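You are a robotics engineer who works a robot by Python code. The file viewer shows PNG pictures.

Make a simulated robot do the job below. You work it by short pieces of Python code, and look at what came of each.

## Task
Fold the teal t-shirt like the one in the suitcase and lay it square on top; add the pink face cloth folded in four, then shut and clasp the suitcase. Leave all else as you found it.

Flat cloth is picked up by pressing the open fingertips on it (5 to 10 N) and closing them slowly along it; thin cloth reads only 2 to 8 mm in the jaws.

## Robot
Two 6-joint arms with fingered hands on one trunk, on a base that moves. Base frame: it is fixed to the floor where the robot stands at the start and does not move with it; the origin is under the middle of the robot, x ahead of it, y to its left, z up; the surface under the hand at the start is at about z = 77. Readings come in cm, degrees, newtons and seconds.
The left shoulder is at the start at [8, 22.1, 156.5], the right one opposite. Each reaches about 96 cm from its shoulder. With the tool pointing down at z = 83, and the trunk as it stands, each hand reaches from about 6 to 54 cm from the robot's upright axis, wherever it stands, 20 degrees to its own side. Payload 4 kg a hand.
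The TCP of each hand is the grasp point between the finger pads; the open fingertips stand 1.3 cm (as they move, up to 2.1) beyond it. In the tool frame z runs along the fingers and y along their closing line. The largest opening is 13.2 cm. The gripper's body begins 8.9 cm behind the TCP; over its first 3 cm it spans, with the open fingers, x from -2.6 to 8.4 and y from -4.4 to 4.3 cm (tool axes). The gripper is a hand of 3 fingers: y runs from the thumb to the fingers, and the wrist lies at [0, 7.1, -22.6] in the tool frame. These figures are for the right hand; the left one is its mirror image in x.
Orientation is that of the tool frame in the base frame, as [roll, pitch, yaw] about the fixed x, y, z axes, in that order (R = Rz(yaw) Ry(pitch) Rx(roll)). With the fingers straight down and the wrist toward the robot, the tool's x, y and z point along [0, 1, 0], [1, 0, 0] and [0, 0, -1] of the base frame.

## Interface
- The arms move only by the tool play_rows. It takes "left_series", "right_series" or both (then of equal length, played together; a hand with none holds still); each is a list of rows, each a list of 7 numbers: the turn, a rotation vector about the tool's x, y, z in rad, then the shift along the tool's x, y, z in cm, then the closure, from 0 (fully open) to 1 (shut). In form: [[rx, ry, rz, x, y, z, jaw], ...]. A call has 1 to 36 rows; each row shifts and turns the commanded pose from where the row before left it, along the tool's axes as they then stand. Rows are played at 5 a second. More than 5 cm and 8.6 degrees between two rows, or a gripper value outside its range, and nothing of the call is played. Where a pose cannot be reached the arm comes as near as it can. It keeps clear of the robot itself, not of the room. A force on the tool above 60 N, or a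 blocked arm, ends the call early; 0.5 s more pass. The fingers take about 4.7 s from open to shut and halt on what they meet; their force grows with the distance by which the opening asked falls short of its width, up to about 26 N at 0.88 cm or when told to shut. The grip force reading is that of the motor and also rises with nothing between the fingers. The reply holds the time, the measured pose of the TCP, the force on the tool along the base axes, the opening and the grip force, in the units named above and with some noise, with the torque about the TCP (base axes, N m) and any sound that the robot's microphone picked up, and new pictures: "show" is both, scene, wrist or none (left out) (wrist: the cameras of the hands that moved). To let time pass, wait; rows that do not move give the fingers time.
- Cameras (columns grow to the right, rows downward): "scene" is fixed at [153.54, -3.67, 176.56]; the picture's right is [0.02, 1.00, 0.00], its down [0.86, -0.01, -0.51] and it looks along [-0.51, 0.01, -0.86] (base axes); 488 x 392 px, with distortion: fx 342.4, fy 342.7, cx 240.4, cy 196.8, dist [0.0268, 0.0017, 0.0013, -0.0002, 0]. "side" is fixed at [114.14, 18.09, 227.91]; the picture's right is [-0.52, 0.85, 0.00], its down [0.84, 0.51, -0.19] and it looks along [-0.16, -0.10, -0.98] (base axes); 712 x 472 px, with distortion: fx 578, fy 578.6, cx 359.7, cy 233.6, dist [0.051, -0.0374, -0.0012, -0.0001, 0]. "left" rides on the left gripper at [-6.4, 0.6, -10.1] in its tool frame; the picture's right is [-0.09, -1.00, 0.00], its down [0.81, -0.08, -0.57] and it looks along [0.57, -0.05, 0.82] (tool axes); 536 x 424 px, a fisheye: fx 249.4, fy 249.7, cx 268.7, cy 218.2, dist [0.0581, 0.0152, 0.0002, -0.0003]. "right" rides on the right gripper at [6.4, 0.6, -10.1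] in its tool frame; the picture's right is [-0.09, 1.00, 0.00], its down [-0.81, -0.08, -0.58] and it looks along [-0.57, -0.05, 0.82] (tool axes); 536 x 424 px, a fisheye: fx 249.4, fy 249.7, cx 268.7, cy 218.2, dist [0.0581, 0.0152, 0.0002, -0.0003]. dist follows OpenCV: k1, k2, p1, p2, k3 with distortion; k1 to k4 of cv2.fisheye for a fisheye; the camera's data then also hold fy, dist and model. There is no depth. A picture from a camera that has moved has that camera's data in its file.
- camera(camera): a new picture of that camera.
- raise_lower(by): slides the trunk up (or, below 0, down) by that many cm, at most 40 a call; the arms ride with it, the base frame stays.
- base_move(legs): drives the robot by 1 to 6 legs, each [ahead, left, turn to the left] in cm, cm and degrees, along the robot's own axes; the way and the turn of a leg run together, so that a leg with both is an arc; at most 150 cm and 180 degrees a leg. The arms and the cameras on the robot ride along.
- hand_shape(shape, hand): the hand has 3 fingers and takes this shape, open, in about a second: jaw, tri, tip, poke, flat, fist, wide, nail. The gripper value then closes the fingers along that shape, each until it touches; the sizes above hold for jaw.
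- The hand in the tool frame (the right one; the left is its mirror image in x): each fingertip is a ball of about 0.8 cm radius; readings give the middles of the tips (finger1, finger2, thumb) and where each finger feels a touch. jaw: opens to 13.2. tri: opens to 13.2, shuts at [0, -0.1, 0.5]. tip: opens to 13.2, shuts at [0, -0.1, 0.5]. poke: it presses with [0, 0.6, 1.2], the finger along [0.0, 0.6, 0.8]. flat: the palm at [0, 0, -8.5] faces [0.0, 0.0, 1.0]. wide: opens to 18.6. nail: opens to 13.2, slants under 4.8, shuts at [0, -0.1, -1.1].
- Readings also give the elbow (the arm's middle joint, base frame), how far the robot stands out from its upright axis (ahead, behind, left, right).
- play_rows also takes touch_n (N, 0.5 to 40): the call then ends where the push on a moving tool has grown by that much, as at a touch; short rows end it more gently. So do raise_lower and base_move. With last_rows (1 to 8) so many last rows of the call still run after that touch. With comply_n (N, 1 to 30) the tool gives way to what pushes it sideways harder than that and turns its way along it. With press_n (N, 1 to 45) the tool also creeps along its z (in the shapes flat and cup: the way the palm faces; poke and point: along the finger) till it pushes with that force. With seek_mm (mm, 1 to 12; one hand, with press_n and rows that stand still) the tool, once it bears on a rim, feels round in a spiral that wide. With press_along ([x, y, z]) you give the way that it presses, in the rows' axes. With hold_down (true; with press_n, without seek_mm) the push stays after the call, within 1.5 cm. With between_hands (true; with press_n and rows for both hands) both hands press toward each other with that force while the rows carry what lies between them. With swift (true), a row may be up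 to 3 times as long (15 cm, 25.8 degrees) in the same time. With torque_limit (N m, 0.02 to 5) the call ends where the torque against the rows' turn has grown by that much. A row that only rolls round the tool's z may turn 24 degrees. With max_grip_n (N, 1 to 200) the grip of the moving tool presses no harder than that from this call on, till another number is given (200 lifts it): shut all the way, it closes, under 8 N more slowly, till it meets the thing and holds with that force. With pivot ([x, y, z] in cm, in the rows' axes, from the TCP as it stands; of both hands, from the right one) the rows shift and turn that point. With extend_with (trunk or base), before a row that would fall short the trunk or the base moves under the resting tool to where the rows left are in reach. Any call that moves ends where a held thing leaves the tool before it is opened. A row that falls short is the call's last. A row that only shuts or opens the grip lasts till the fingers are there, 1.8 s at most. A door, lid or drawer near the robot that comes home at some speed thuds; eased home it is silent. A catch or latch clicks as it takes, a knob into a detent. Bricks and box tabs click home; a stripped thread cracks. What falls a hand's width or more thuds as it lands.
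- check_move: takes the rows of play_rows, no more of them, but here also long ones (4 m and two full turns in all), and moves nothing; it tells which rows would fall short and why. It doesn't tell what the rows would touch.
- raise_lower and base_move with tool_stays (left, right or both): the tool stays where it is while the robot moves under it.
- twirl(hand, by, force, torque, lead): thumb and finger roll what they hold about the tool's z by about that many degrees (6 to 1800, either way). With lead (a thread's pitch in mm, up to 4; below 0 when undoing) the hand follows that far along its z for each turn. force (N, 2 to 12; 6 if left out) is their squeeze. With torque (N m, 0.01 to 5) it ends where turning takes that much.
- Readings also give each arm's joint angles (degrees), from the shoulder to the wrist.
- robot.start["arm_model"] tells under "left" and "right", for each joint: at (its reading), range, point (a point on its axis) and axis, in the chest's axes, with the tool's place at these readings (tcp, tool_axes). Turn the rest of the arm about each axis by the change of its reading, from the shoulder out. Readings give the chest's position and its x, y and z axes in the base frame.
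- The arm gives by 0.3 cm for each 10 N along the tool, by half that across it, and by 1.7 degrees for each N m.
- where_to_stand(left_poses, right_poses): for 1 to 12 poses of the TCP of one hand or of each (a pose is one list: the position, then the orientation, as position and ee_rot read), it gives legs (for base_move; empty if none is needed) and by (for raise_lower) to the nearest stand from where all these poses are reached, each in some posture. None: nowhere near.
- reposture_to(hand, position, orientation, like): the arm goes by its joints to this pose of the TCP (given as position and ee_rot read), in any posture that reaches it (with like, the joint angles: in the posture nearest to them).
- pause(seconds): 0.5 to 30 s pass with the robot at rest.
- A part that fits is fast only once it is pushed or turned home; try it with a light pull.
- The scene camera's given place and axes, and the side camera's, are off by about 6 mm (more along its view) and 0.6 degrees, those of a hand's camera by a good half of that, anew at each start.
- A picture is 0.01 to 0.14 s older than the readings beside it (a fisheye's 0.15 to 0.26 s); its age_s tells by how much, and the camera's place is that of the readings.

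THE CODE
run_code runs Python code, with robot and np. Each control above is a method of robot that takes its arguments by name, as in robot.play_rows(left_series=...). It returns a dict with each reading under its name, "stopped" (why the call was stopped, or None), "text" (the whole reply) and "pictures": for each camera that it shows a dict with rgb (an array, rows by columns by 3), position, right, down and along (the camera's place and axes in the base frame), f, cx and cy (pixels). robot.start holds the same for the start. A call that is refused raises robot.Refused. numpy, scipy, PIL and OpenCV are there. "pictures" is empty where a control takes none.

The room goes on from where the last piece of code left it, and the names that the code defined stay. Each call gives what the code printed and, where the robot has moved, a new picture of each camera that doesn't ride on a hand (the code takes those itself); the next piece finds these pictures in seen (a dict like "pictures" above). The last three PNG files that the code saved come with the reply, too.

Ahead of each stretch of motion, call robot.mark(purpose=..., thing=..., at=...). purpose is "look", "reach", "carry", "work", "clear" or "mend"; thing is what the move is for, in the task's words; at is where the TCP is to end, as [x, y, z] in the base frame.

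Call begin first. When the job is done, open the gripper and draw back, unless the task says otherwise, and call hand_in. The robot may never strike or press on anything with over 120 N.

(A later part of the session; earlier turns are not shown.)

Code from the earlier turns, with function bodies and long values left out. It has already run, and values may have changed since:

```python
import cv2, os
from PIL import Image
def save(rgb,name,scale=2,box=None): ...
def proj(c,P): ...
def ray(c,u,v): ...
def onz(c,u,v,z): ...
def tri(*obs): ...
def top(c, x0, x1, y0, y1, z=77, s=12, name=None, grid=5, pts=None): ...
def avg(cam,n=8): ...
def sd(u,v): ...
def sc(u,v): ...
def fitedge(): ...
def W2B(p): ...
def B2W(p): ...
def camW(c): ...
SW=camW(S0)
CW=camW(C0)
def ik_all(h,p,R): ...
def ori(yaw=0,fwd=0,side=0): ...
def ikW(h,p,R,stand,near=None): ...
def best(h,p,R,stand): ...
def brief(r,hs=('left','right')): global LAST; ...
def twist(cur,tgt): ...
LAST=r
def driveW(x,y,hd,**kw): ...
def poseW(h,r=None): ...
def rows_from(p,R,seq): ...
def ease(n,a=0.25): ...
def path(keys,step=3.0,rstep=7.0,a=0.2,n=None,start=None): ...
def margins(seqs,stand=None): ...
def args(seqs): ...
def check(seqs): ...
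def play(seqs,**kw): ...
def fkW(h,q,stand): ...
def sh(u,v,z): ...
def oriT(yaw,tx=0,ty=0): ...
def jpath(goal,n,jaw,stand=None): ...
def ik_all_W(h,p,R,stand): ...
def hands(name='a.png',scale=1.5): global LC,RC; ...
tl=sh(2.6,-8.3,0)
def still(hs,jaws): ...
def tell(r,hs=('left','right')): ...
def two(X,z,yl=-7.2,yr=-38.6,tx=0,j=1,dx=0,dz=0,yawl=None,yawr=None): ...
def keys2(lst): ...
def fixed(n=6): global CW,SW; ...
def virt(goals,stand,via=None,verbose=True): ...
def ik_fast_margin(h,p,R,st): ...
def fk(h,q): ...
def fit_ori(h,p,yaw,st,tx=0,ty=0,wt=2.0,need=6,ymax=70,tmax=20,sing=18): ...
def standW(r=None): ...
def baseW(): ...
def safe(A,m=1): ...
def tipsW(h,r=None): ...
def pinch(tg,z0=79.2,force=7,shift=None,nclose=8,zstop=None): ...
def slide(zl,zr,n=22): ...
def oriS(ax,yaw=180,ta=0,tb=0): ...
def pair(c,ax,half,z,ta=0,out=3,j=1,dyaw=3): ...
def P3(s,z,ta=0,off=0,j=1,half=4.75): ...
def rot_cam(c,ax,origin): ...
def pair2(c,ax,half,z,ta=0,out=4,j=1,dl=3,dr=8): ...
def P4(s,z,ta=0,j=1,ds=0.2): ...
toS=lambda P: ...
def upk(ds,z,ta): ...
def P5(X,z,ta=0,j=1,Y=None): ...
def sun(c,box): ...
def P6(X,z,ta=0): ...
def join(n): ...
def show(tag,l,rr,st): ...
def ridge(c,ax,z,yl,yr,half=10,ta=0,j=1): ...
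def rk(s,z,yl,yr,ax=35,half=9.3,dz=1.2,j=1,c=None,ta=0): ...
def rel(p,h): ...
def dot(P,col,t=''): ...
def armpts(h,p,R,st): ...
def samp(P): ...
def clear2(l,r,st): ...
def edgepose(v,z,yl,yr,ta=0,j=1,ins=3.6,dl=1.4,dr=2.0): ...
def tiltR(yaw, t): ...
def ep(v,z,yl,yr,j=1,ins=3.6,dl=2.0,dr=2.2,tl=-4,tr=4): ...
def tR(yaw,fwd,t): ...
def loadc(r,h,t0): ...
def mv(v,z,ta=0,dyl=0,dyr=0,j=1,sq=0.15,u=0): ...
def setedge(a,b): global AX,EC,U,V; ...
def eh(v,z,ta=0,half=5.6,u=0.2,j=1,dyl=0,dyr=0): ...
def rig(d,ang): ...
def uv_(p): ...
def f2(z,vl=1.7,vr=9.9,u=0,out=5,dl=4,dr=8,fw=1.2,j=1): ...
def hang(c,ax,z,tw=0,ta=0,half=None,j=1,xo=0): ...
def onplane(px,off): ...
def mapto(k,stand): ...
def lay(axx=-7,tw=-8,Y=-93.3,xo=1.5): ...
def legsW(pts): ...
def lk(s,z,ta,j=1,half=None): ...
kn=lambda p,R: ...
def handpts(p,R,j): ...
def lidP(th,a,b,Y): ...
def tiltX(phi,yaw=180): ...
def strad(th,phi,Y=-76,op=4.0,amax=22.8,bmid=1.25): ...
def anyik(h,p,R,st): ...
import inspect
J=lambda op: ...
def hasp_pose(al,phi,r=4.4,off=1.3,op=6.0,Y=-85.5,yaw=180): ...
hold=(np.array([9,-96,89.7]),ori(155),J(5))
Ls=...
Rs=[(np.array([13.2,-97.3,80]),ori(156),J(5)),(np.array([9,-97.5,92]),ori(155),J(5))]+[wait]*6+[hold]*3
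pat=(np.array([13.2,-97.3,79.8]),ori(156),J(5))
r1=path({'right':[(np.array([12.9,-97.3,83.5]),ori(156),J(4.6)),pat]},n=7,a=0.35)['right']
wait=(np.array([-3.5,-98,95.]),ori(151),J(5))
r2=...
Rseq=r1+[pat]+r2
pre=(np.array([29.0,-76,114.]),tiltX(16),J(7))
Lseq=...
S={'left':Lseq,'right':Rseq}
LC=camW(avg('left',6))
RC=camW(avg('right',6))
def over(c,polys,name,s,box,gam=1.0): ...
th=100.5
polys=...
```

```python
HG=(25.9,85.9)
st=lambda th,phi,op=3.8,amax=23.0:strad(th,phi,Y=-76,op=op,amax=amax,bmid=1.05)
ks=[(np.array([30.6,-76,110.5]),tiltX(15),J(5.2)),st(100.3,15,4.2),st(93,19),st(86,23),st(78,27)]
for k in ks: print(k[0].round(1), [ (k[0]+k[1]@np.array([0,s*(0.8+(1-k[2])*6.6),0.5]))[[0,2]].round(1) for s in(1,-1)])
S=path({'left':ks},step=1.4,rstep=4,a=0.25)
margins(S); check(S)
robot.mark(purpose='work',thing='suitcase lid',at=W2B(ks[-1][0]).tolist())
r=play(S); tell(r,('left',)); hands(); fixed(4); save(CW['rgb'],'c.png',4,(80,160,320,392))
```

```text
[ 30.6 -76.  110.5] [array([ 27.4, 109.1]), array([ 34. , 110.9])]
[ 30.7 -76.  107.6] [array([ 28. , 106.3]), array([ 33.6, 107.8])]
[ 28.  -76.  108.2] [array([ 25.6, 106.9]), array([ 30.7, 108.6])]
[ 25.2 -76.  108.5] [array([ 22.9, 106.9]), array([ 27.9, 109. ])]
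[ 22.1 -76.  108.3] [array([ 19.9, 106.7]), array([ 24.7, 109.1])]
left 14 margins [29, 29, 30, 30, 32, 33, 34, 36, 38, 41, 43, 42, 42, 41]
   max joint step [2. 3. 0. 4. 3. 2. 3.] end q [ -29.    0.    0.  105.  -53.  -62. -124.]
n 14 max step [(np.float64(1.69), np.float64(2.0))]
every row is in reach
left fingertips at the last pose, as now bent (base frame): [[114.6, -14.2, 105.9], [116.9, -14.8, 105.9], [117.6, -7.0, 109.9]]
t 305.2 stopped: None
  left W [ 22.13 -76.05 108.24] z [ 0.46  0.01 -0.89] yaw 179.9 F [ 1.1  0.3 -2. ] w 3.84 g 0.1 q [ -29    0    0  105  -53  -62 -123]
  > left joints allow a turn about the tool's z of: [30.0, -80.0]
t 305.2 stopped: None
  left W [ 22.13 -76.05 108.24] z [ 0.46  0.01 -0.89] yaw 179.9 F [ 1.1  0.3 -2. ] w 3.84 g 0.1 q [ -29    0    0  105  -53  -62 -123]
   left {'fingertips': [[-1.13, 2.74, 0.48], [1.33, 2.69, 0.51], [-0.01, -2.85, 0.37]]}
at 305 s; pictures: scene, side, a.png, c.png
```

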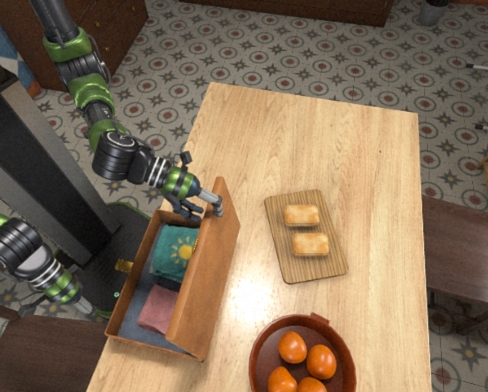

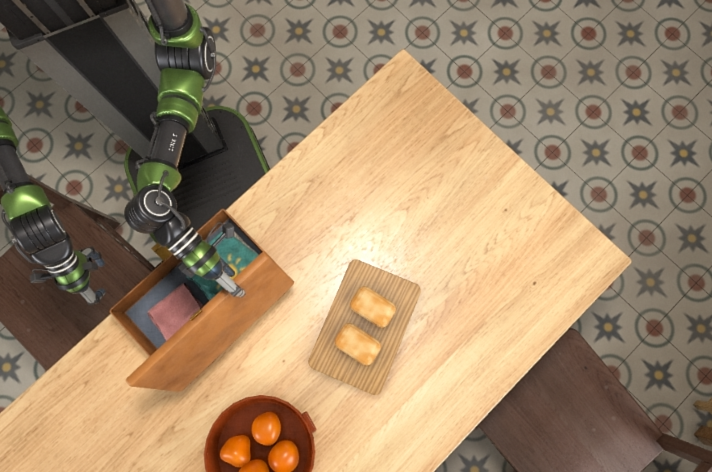

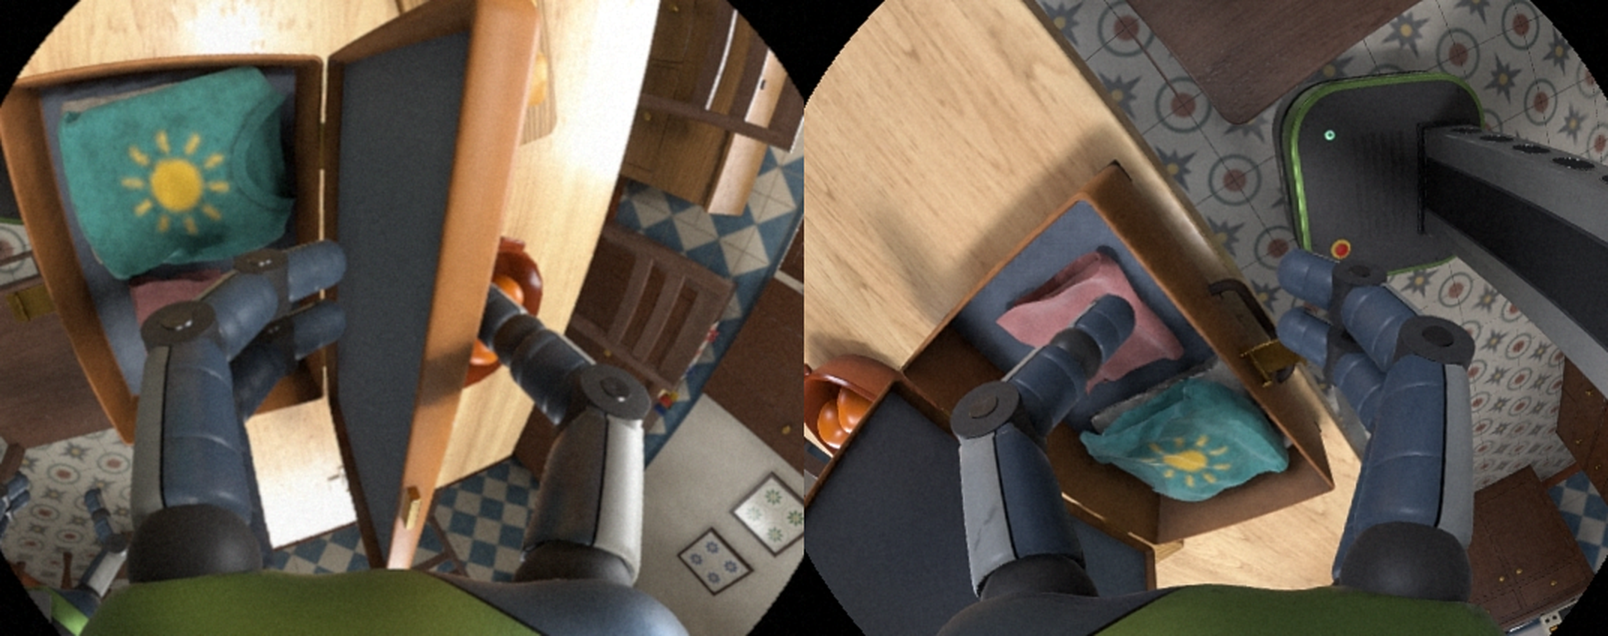

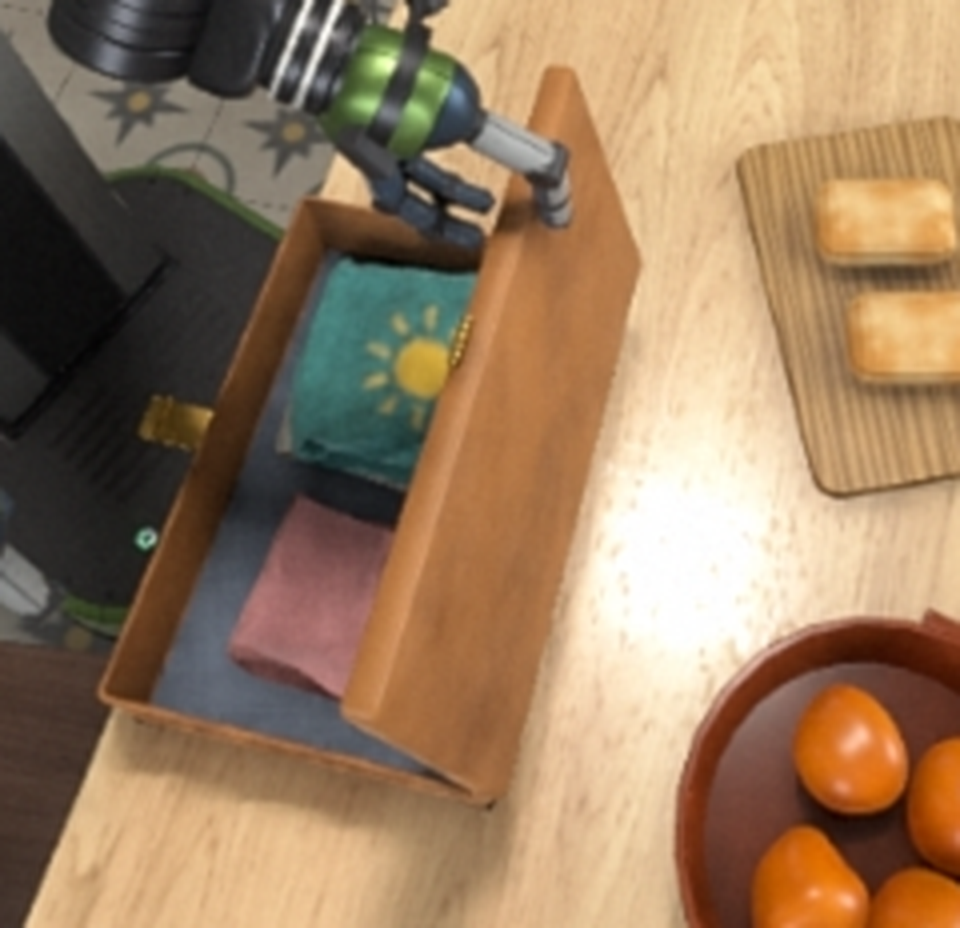

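```python
ks=[st(69,30,3.5),st(60,33,3.2,22.9),st(50,36,3.2,22.9),st(40,39,3.2,22.9),st(30,42,3.2,22.9),st(20,45,3.2,22.9),st(11,48,3.2,23.0)]
for k in ks: print(k[0].round(1), [ (k[0]+k[1]@np.array([0,s*(0.8+(1-k[2])*6.6),0.5]))[[0,2]].round(1) for s in(1,-1)])
S=path({'left':ks},step=2.0,rstep=4,a=0.25)
margins(S); check(S)
robot.mark(purpose='work',thing='suitcase lid',at=W2B(ks[-1][0]).tolist())
r=play(S); tell(r,('left',)); hands(); fixed(4); save(CW['rgb'],'c.png',4,(60,160,300,392))
```

```text
[ 18.6 -76.  107.8] [array([ 16.6, 106.1]), array([ 21. , 108.6])]
[ 15.2 -76.  106.5] [array([ 13.4, 104.8]), array([ 17.5, 107.4])]
[ 11.8 -76.  104.4] [array([ 10.2, 102.5]), array([ 14.1, 105.4])]
[  9.1 -76.  101.5] [array([ 7.5, 99.6]), array([ 11.3, 102.6])]
[  6.9 -76.   98.2] [array([ 5.5, 96.2]), array([ 9.1, 99.5])]
[  5.4 -76.   94.7] [array([ 4. , 92.6]), array([ 7.4, 96. ])]
[  4.4 -76.   91.4] [array([ 3.2, 89.3]), array([ 6.4, 92.8])]
left 17 margins [41, 40, 39, 39, 39, 39, 41, 43, 42, 40, 38, 36, 34, 32, 31, 30, 29]
   max joint step [3. 2. 0. 5. 4. 2. 4.] end q [-65.  -6.   0.  71. -90. -85. -64.]
n 17 max step [(np.float64(1.91), np.float64(1.6))]
every row is in reach
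left fingertips at the last pose, as now bent (base frame): [[110.9, -29.3, 89.1], [113.2, -29.9, 89.1], [112.9, -26.1, 93.3]]
t 309.1 stopped: None
  left W [  4.33 -76.04  91.47] z [ 0.74 -0.   -0.67] yaw -179.9 F [ 1.   1.6 -3.6] w 3.28 g 0.1 q [-66  -6   0  70 -90 -86 -64]
  > left joints allow a turn about the tool's z of: [90.0, -260.0]
t 309.1 stopped: None
  left W [  4.33 -76.04  91.47] z [ 0.74 -0.   -0.67] yaw -179.9 F [ 1.   1.6 -3.6] w 3.28 g 0.1 q [-66  -6   0  70 -90 -86 -64]
   left {'fingertips': [[-1.19, 2.38, 0.53], [1.15, 2.44, 0.45], [0.03, -2.48, 0.38]], 'touch': [[-1.22, 2.84, -1.08], [1.19, 2.92, -0.98], None]}
at 309 s; pictures: scene, side, a.png, c.png
```

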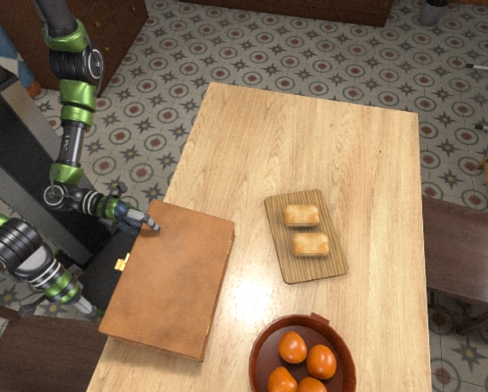

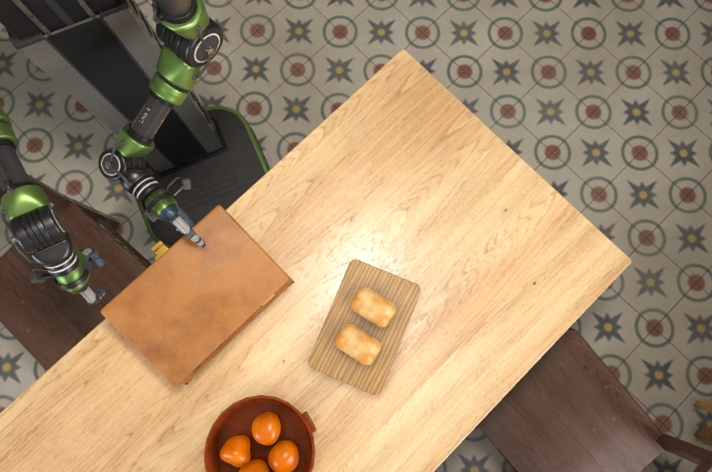

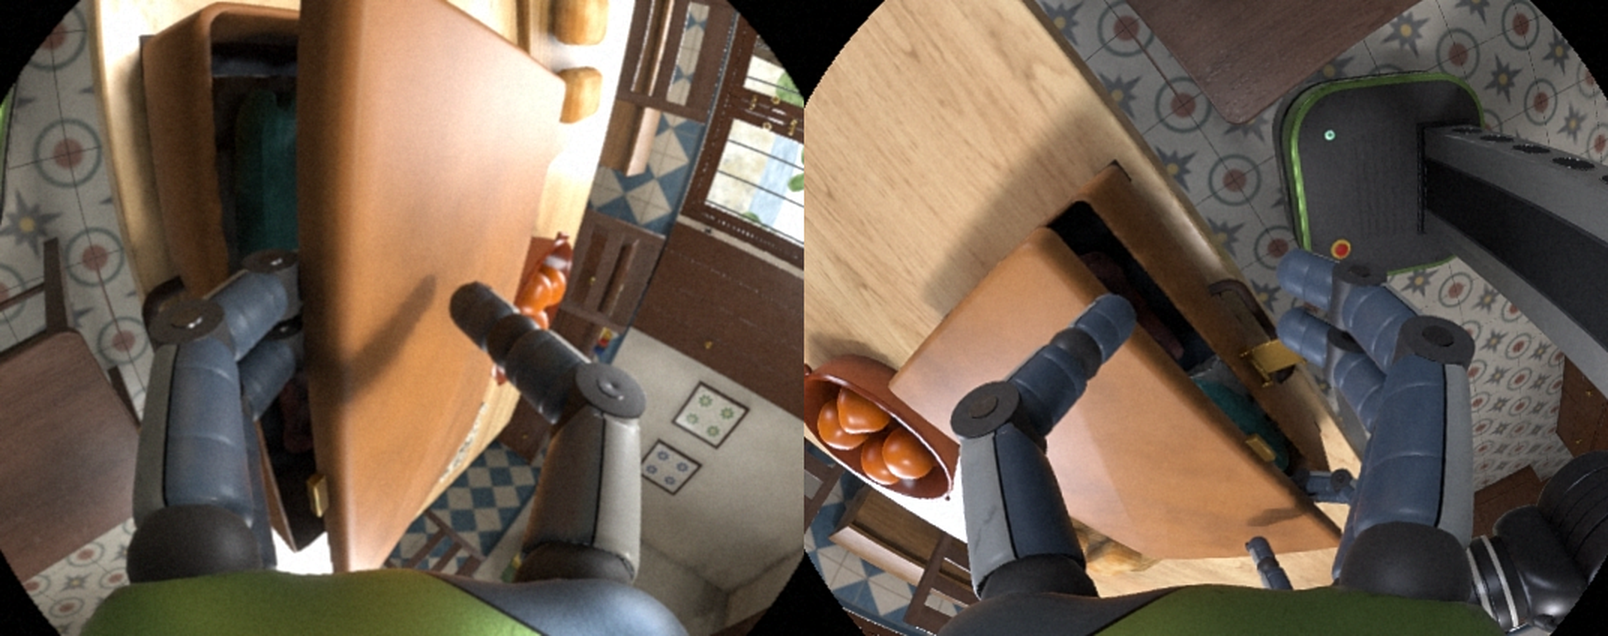

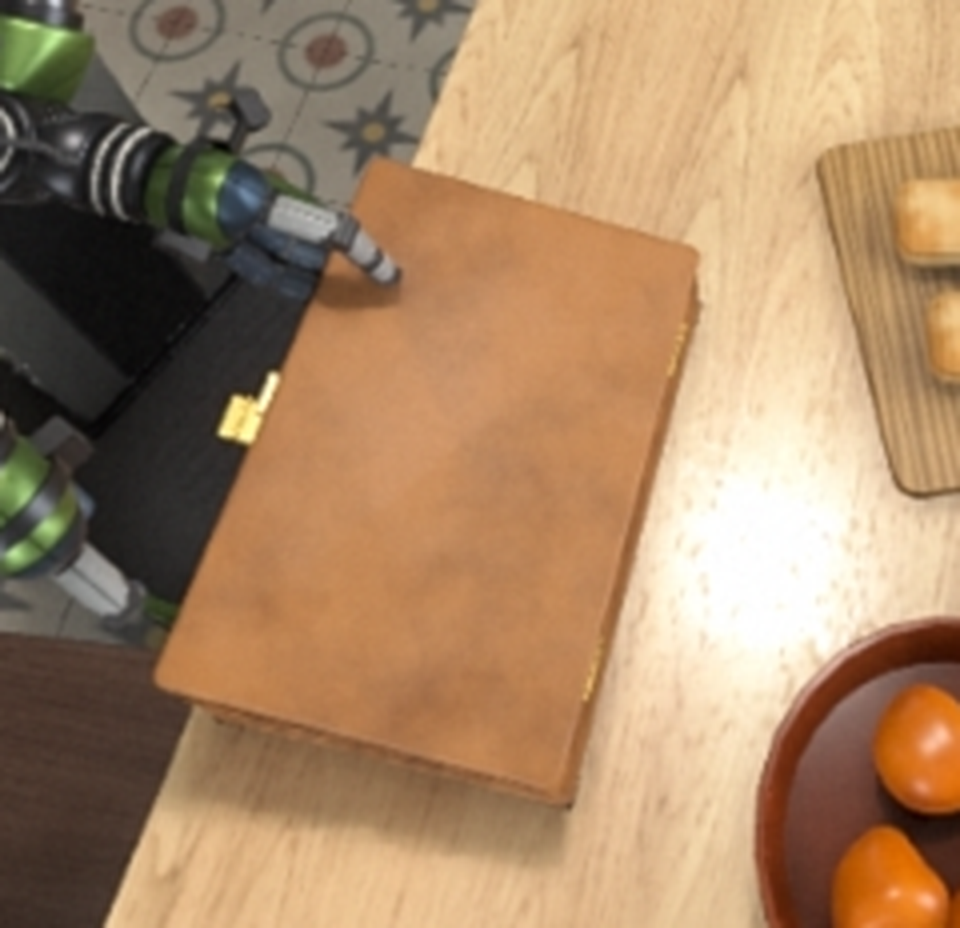

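```python
LC=camW(avg('left',8)); RC=camW(avg('right',8)); fixed(8)
p,R=poseW('left'); print([ (p+R@np.array(t)).round(2) for t in LAST['left_touch'] if t], tipsW('left').round(2))
print(LC['position'].round(1),RC['position'].round(1))
rim=[[(1.3,-66.9,85.7),(1.3,-103.3,85.7)],[(1.3,-66.9,77),(1.3,-103.3,77)],[(1.3,-84,83.1),(-4.3,-84,83.3),(-4.3,-87,83.3),(1.3,-87,83.1)]]
over(RC,rim,'a.png',5,(140,90,380,350),0.7)
over(LC,rim,'b.png',3,(40,0,300,400),0.7)
over(CW,rim,'c.png',16,(100,240,150,290),0.9)
```

```text
[array([  1.63, -74.82,  90.08]), array([  1.65, -77.23,  89.96])] [[  3.13 -74.86  89.35]
 [  3.03 -77.19  89.36]
 [  6.28 -76.07  93.06]]
[ -3.5 -69.5  97.8] [  -7.1 -103.3  105.2]
at 309 s; pictures: a.png, b.png, c.png
```

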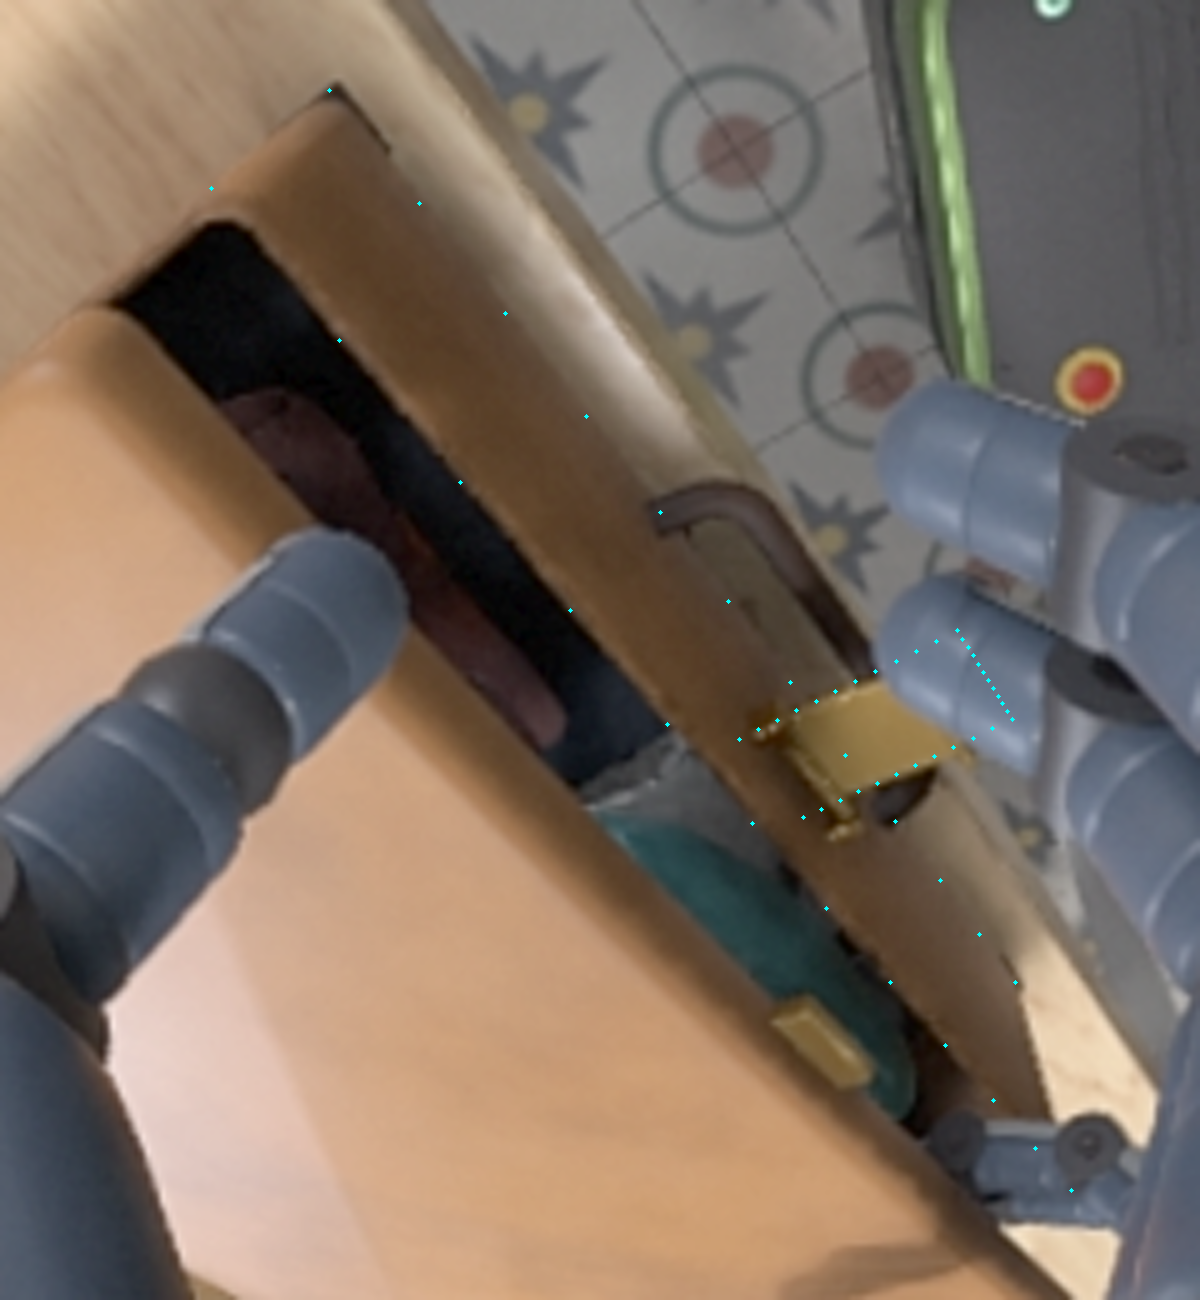

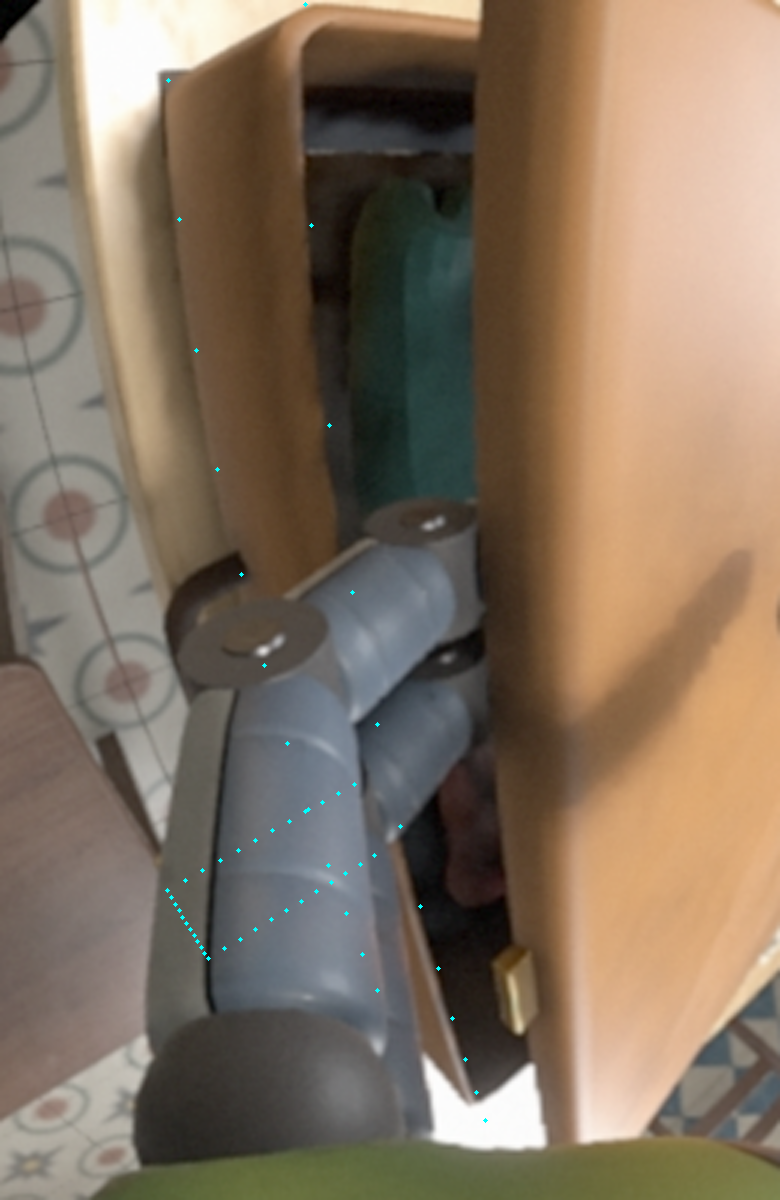

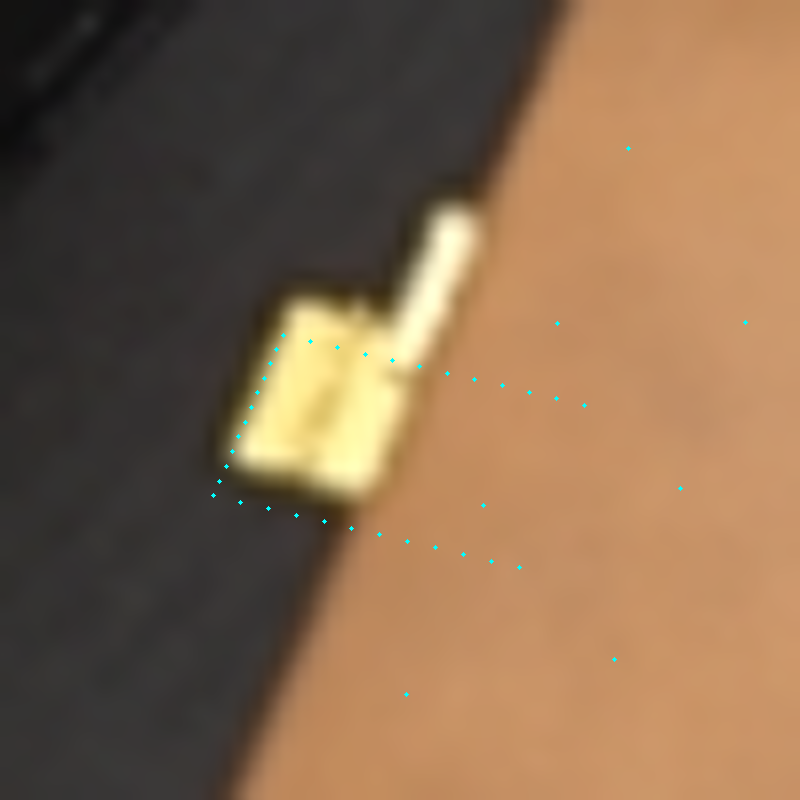

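```python
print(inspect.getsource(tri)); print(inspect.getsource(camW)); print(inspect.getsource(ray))
def camat(h,p,R):
    c=dict(LC if h=='left' else RC); p0,R0=poseW(h); M=R@R0.T
    c['position']=p+M@(c['position']-p0)
    for k in('right','down','along'): c[k]=M@c[k]
    return c
L1=camat('left',np.array([28.93,-76,114.07]),tiltX(16))
def line_xz(c,uvs):
    # plane through the camera and an edge along Y -> slope in XZ
    out=[]
    for uv in uvs:
        d=ray(c,uv) if True else None
        d=d[1] if isinstance(d,tuple) else d
        d=np.ravel(d); out.append((c['position'][[0,2]],d[[0,2]]/np.linalg.norm(d[[0,2]])))
    return out
def inter(ls):
    A=np.zeros((2,2));b=np.zeros(2)
    for o,d in ls: M=np.eye(2)-np.outer(d,d); A+=M; b+=M@o
    return np.linalg.solve(A,b)
f1=lambda u,v:(u/3-.5,v/3-.5); fL=lambda u,v:(u/3+40-.5,v/3-.5); fR=lambda u,v:(u/5+140-.5,v/5+90-.5)
outer1=line_xz(L1,[f1(88,243),f1(118,376),f1(175,570)])
outer2=line_xz(LC,[fL(290,100),fL(294,225),fL(312,425)])
inner2=line_xz(LC,[fL(303,100),fL(306,225),fL(324,425)])
outer3=line_xz(RC,[fR(365,338),fR(478,470),fR(585,598)])
print('rim outer L',inter(outer1+outer2),'R',inter(outer1+outer3),'inner L',inter(outer1+inner2))
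# check of each hand camera on the fingertips
tl=tipsW('left'); trr=tipsW('right')
over(RC,[[t] for t in np.vstack([tl,trr])],'a.png',4,(140,130,400,400),0.7)
over(LC,[[t] for t in np.vstack([tl,trr])],'b.png',3,(60,100,400,400),0.7)
```

```text
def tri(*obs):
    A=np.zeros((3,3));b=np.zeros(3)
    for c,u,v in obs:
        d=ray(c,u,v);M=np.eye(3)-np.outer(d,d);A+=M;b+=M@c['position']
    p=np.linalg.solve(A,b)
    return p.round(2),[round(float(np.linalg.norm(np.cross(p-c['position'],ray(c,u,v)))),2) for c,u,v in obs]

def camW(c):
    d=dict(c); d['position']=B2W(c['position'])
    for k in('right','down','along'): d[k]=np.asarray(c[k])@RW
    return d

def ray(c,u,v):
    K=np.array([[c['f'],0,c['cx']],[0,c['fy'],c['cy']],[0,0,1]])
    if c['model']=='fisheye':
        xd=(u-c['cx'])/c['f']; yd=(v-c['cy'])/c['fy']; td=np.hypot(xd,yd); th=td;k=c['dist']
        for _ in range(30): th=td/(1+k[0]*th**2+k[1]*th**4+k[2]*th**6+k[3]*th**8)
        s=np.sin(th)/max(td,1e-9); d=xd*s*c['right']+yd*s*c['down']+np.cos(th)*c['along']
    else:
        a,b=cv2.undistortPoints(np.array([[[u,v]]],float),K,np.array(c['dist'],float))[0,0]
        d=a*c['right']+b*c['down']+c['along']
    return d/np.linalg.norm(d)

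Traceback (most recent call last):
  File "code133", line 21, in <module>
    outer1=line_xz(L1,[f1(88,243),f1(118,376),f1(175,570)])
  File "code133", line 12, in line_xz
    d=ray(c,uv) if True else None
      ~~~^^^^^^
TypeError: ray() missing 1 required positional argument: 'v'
at 309 s; pictures: none, as the robot has not moved
```

```python
def line_xz(c,uvs):
    out=[]
    for uv in uvs:
        d=ray(c,*uv); out.append((c['position'][[0,2]],d[[0,2]]/np.linalg.norm(d[[0,2]])))
    return out
outer1=line_xz(L1,[f1(88,243),f1(118,376),f1(175,570)])
outer2=line_xz(LC,[fL(290,100),fL(294,225),fL(312,425)])
inner2=line_xz(LC,[fL(303,100),fL(306,225),fL(324,425)])
outer3=line_xz(RC,[fR(365,338),fR(478,470),fR(585,598)])
print('rim outer L',inter(outer1+outer2),'R',inter(outer1+outer3),'inner L',inter(outer1+inner2))
tl=tipsW('left'); trr=tipsW('right')
over(RC,[[t] for t in np.vstack([tl,trr])],'a.png',4,(140,130,400,400),0.7)
over(LC,[[t] for t in np.vstack([tl,trr])],'b.png',3,(60,100,400,400),0.7)
print('hasp tip +Y corner',tri((L1,*f1(88,490)),(CW,290/16+100-.5,297/16+240-.5),(RC,*fR(975,757))))
print('hasp tip -Y corner',tri((L1,*f1(101,538)),(CW,230/16+100-.5,462/16+240-.5)))
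```

```text
rim outer L [ 1.30186838 84.93433059] R [ 1.25104417 84.85336761] inner L [ 1.43607442 85.14794343]
hasp tip +Y corner (array([ -3.61, -83.5 ,  83.69]), [0.28, 0.62, 0.55])
hasp tip -Y corner (array([ -4.19, -86.4 ,  83.21]), [0.11, 0.11])
at 309 s; pictures: a.png, b.png
```

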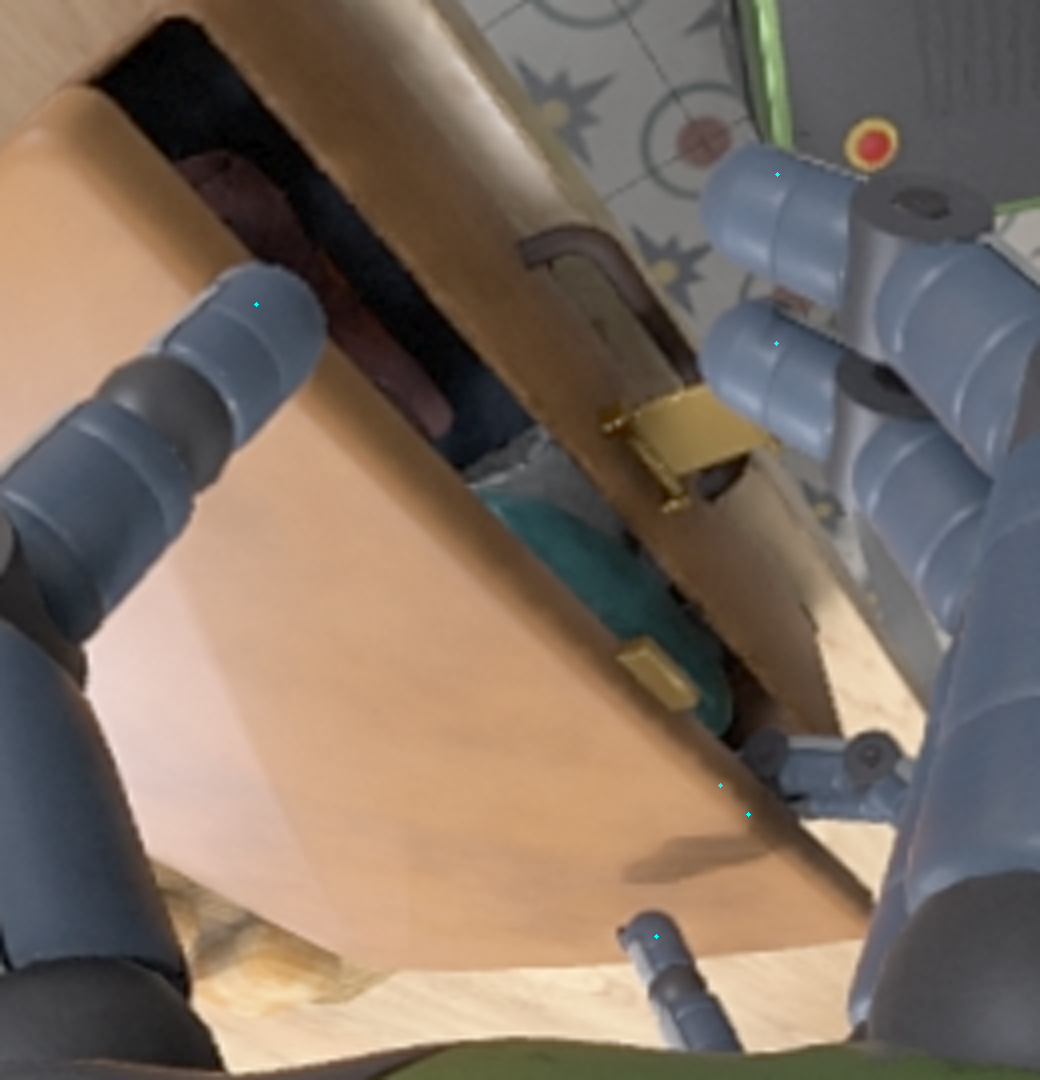

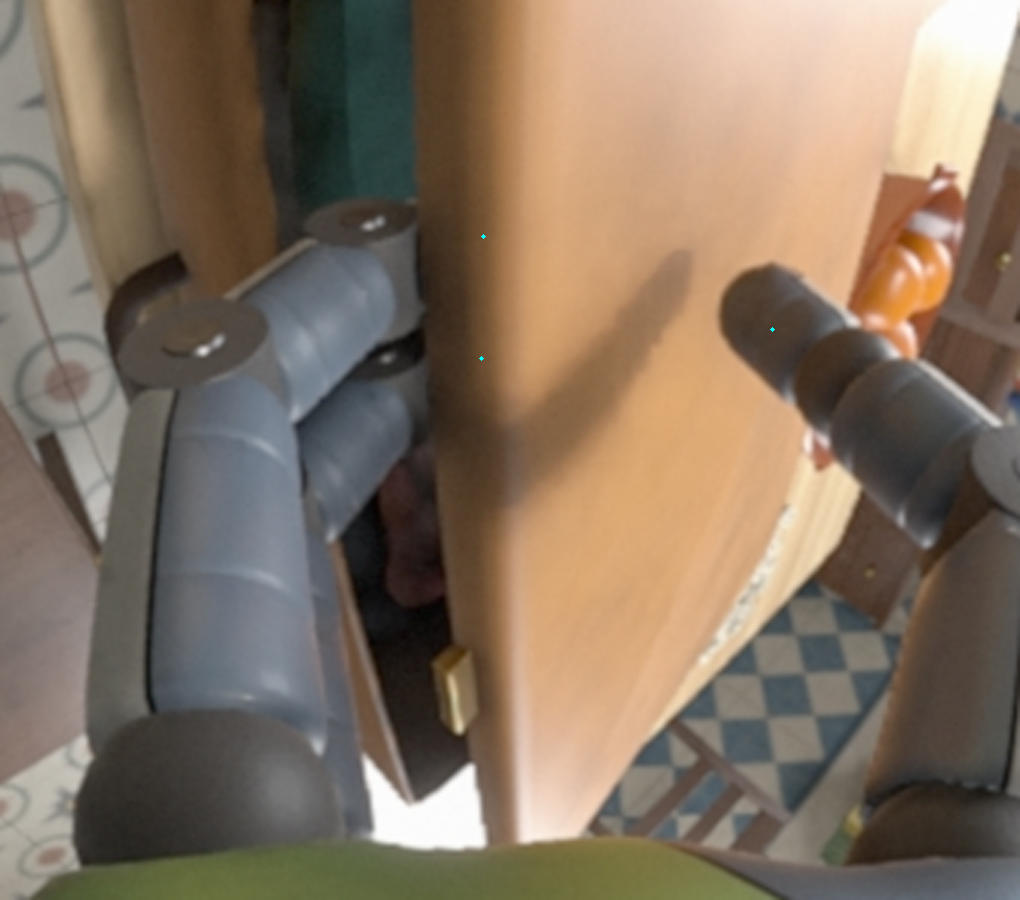

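```python
p,R=poseW('left')
for nm,(u,v),xo in[('DIP',(372,220),-2.0),('PIP',(195,343),-2.1)]:
    d=R.T@ray(LC,u/3+60-.5,v/3+100-.5); o=R.T@(LC['position']-p); q=o+d*(xo-o[0])/d[0]; print(nm,q.round(2),(p+R@q).round(2))
def hasp_pose(al,phi,r=3.9,off=1.1,op=4.0,Y=-85.1,yaw=180,H=(0.6,83.1)):
    a=np.radians(al); d=np.array([-np.cos(a),0,np.sin(a)]); n=np.array([-np.sin(a),0,-np.cos(a)])
    tip=np.array([H[0],Y,H[1]])+r*d+off*n
    R=tiltX(phi,yaw); return (tip-R@np.array([0,0.8+op/2,0.5]),R,J(op))
st0=standW()
for zc in(st0[3],152,147):
    s=(*st0[:3],zc); print('chest',zc)
    for al in(-10,0,45,90):
        print('  ',al,[(phi,int(best('left',*hasp_pose(al,phi)[:2],s)[1])) for phi in(30,35,40,45,50,55,60,65,70,75)])
    print('   right',[(X,Y,int(best('right',np.array([X,Y,88.3]),ori(153),s)[1])) for X,Y in[(9,-96),(14,-93),(18,-92),(22,-90),(25,-90)]])
```

```text
DIP [-2.    3.75 -0.78] [  1.24 -74.05  89.21]
PIP [-2.1   4.78 -4.12] [ -1.92 -73.94  90.68]
chest 157.03999999999996
   -10 [(30, 37), (35, 33), (40, 21), (45, -99), (50, -99), (55, -99), (60, -99), (65, -99), (70, -99), (75, -99)]
   0 [(30, 36), (35, 32), (40, 28), (45, -99), (50, -99), (55, -99), (60, -99), (65, -99), (70, -99), (75, -99)]
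   45 [(30, 34), (35, 31), (40, 27), (45, 24), (50, 20), (55, -99), (60, -99), (65, -99), (70, -99), (75, -99)]
   90 [(30, 36), (35, 33), (40, 30), (45, 26), (50, 22), (55, 18), (60, -99), (65, -99), (70, -99), (75, -99)]
   right [(9, -96, 21), (14, -93, 28), (18, -92, 31), (22, -90, 37), (25, -90, 31)]
chest 152
   -10 [(30, 33), (35, 30), (40, 27), (45, 23), (50, 20), (55, 14), (60, -99), (65, -99), (70, -99), (75, -99)]
   0 [(30, 32), (35, 29), (40, 26), (45, 23), (50, 19), (55, 15), (60, -99), (65, -99), (70, -99), (75, -99)]
   45 [(30, 31), (35, 28), (40, 25), (45, 22), (50, 19), (55, 15), (60, 12), (65, -99), (70, -99), (75, -99)]
   90 [(30, 33), (35, 31), (40, 28), (45, 25), (50, 22), (55, 19), (60, 15), (65, 11), (70, -99), (75, -99)]
   right [(9, -96, 17), (14, -93, 23), (18, -92, 26), (22, -90, 30), (25, -90, 32)]
chest 147
   -10 [(30, 30), (35, 27), (40, 25), (45, 22), (50, 19), (55, 15), (60, 12), (65, 7), (70, -99), (75, -99)]
   0 [(30, 29), (35, 27), (40, 24), (45, 21), (50, 18), (55, 15), (60, 11), (65, 7), (70, -99), (75, -99)]
   45 [(30, 28), (35, 26), (40, 24), (45, 21), (50, 19), (55, 16), (60, 13), (65, 9), (70, 5), (75, 0)]
   90 [(30, 30), (35, 29), (40, 27), (45, 24), (50, 22), (55, 19), (60, 16), (65, 13), (70, 9), (75, 5)]
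   right [(9, -96, 15), (14, -93, 20), (18, -92, 22), (22, -90, 26), (25, -90, 27)]
at 309 s; pictures: none, as the robot has not moved
```

```python
def onx(c,u,v,X):
    d=ray(c,u,v); return (c['position']+d*(X-c['position'][0])/d[0]).round(2)
print('handle roots',onx(LC,*fL(241,568),1.3),onx(RC,*fR(657+15,518-22),1.3))
def onzz(c,u,v,Z):
    d=ray(c,u,v); return (c['position']+d*(Z-c['position'][2])/d[2]).round(2)
print('handle outer',[onzz(RC,*fR(835+15,595-22),z) for z in(78,79,80)],[onzz(LC,*fL(165,630),z) for z in(78,79,80)])
print('hasp hinge',[onx(RC,*fR(815+15,765-22),X) for X in(1.0,0.7,0.4)])
def tipP(X,z,phi,op,Y=-76):
    R=tiltX(phi); return (np.array([X,Y,z])-R@np.array([0,0.8+op/2,0.5]),R,J(op))
A=[tipP(x,z,48,3.2) for x,z in[(3.0,88.9),(2.8,88.2),(2.55,87.5),(2.25,86.9),(1.9,86.5),(1.55,86.3),(1.2,86.2),(0.95,86.1),(0.75,85.97),(0.58,85.8),(0.43,85.6),(0.3,85.4),(0.12,85.2),(-0.2,85.05),(-0.7,85.0)]]
S={'left':A}; margins(S); check(S)
robot.mark(purpose='work',thing='suitcase lid',at=W2B(A[-1][0]).tolist())
r=play(S); tell(r,('left',)); LC=camW(avg('left',4)); RC=camW(avg('right',4))
over(RC,[],'a.png',4,(100,90,400,380),0.7); over(LC,[],'b.png',2.5,(40,0,420,400),0.7)
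```

```text
handle roots [  1.3  -79.83  77.19] [  1.3  -89.47  75.16]
handle outer [array([ -2.07, -86.32,  78.  ]), array([ -2.25, -86.94,  79.  ]), array([ -2.43, -87.57,  80.  ])] [array([ -1.43, -80.39,  78.  ]), array([ -1.54, -79.84,  79.  ]), array([ -1.65, -79.29,  80.  ])]
hasp hinge [array([  1.  , -82.05,  78.52]), array([  0.7 , -82.84,  79.52]), array([  0.4 , -83.63,  80.51])]
left 15 margins [29, 29, 28, 28, 27, 26, 26, 25, 25, 25, 25, 24, 24, 24, 23]
   max joint step [1. 1. 0. 2. 1. 1. 1.] end q [-73.  -1.   0.  57. -86. -92. -55.]
n 15 max step [(np.float64(0.74), np.float64(0.1))]
every row is in reach
left fingertips at the last pose, as now bent (base frame): [[110.0, -32.8, 85.0], [112.3, -33.4, 85.0], [111.9, -30.0, 88.7]]
t 312.6 stopped: None
  left W [  0.5  -76.    87.13] z [ 0.74 -0.   -0.67] yaw -179.9 F [ 0.2  0.8 -2.8] w 3.32 g 0.1 q [-73  -1   0  56 -86 -92 -55]
  > left joints allow a turn about the tool's z of: [100.0, -250.0]
  > heard: thud
t 312.6 stopped: None
  left W [  0.5  -76.    87.13] z [ 0.74 -0.   -0.67] yaw -179.9 F [ 0.2  0.8 -2.8] w 3.32 g 0.1 q [-73  -1   0  56 -86 -92 -55]
  > heard: thud
   left {'fingertips': [[-1.23, 2.53, 0.55], [1.28, 2.51, 0.56], [0.03, -2.48, 0.38]]}
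at 313 s; pictures: scene, side, a.png, b.png
```

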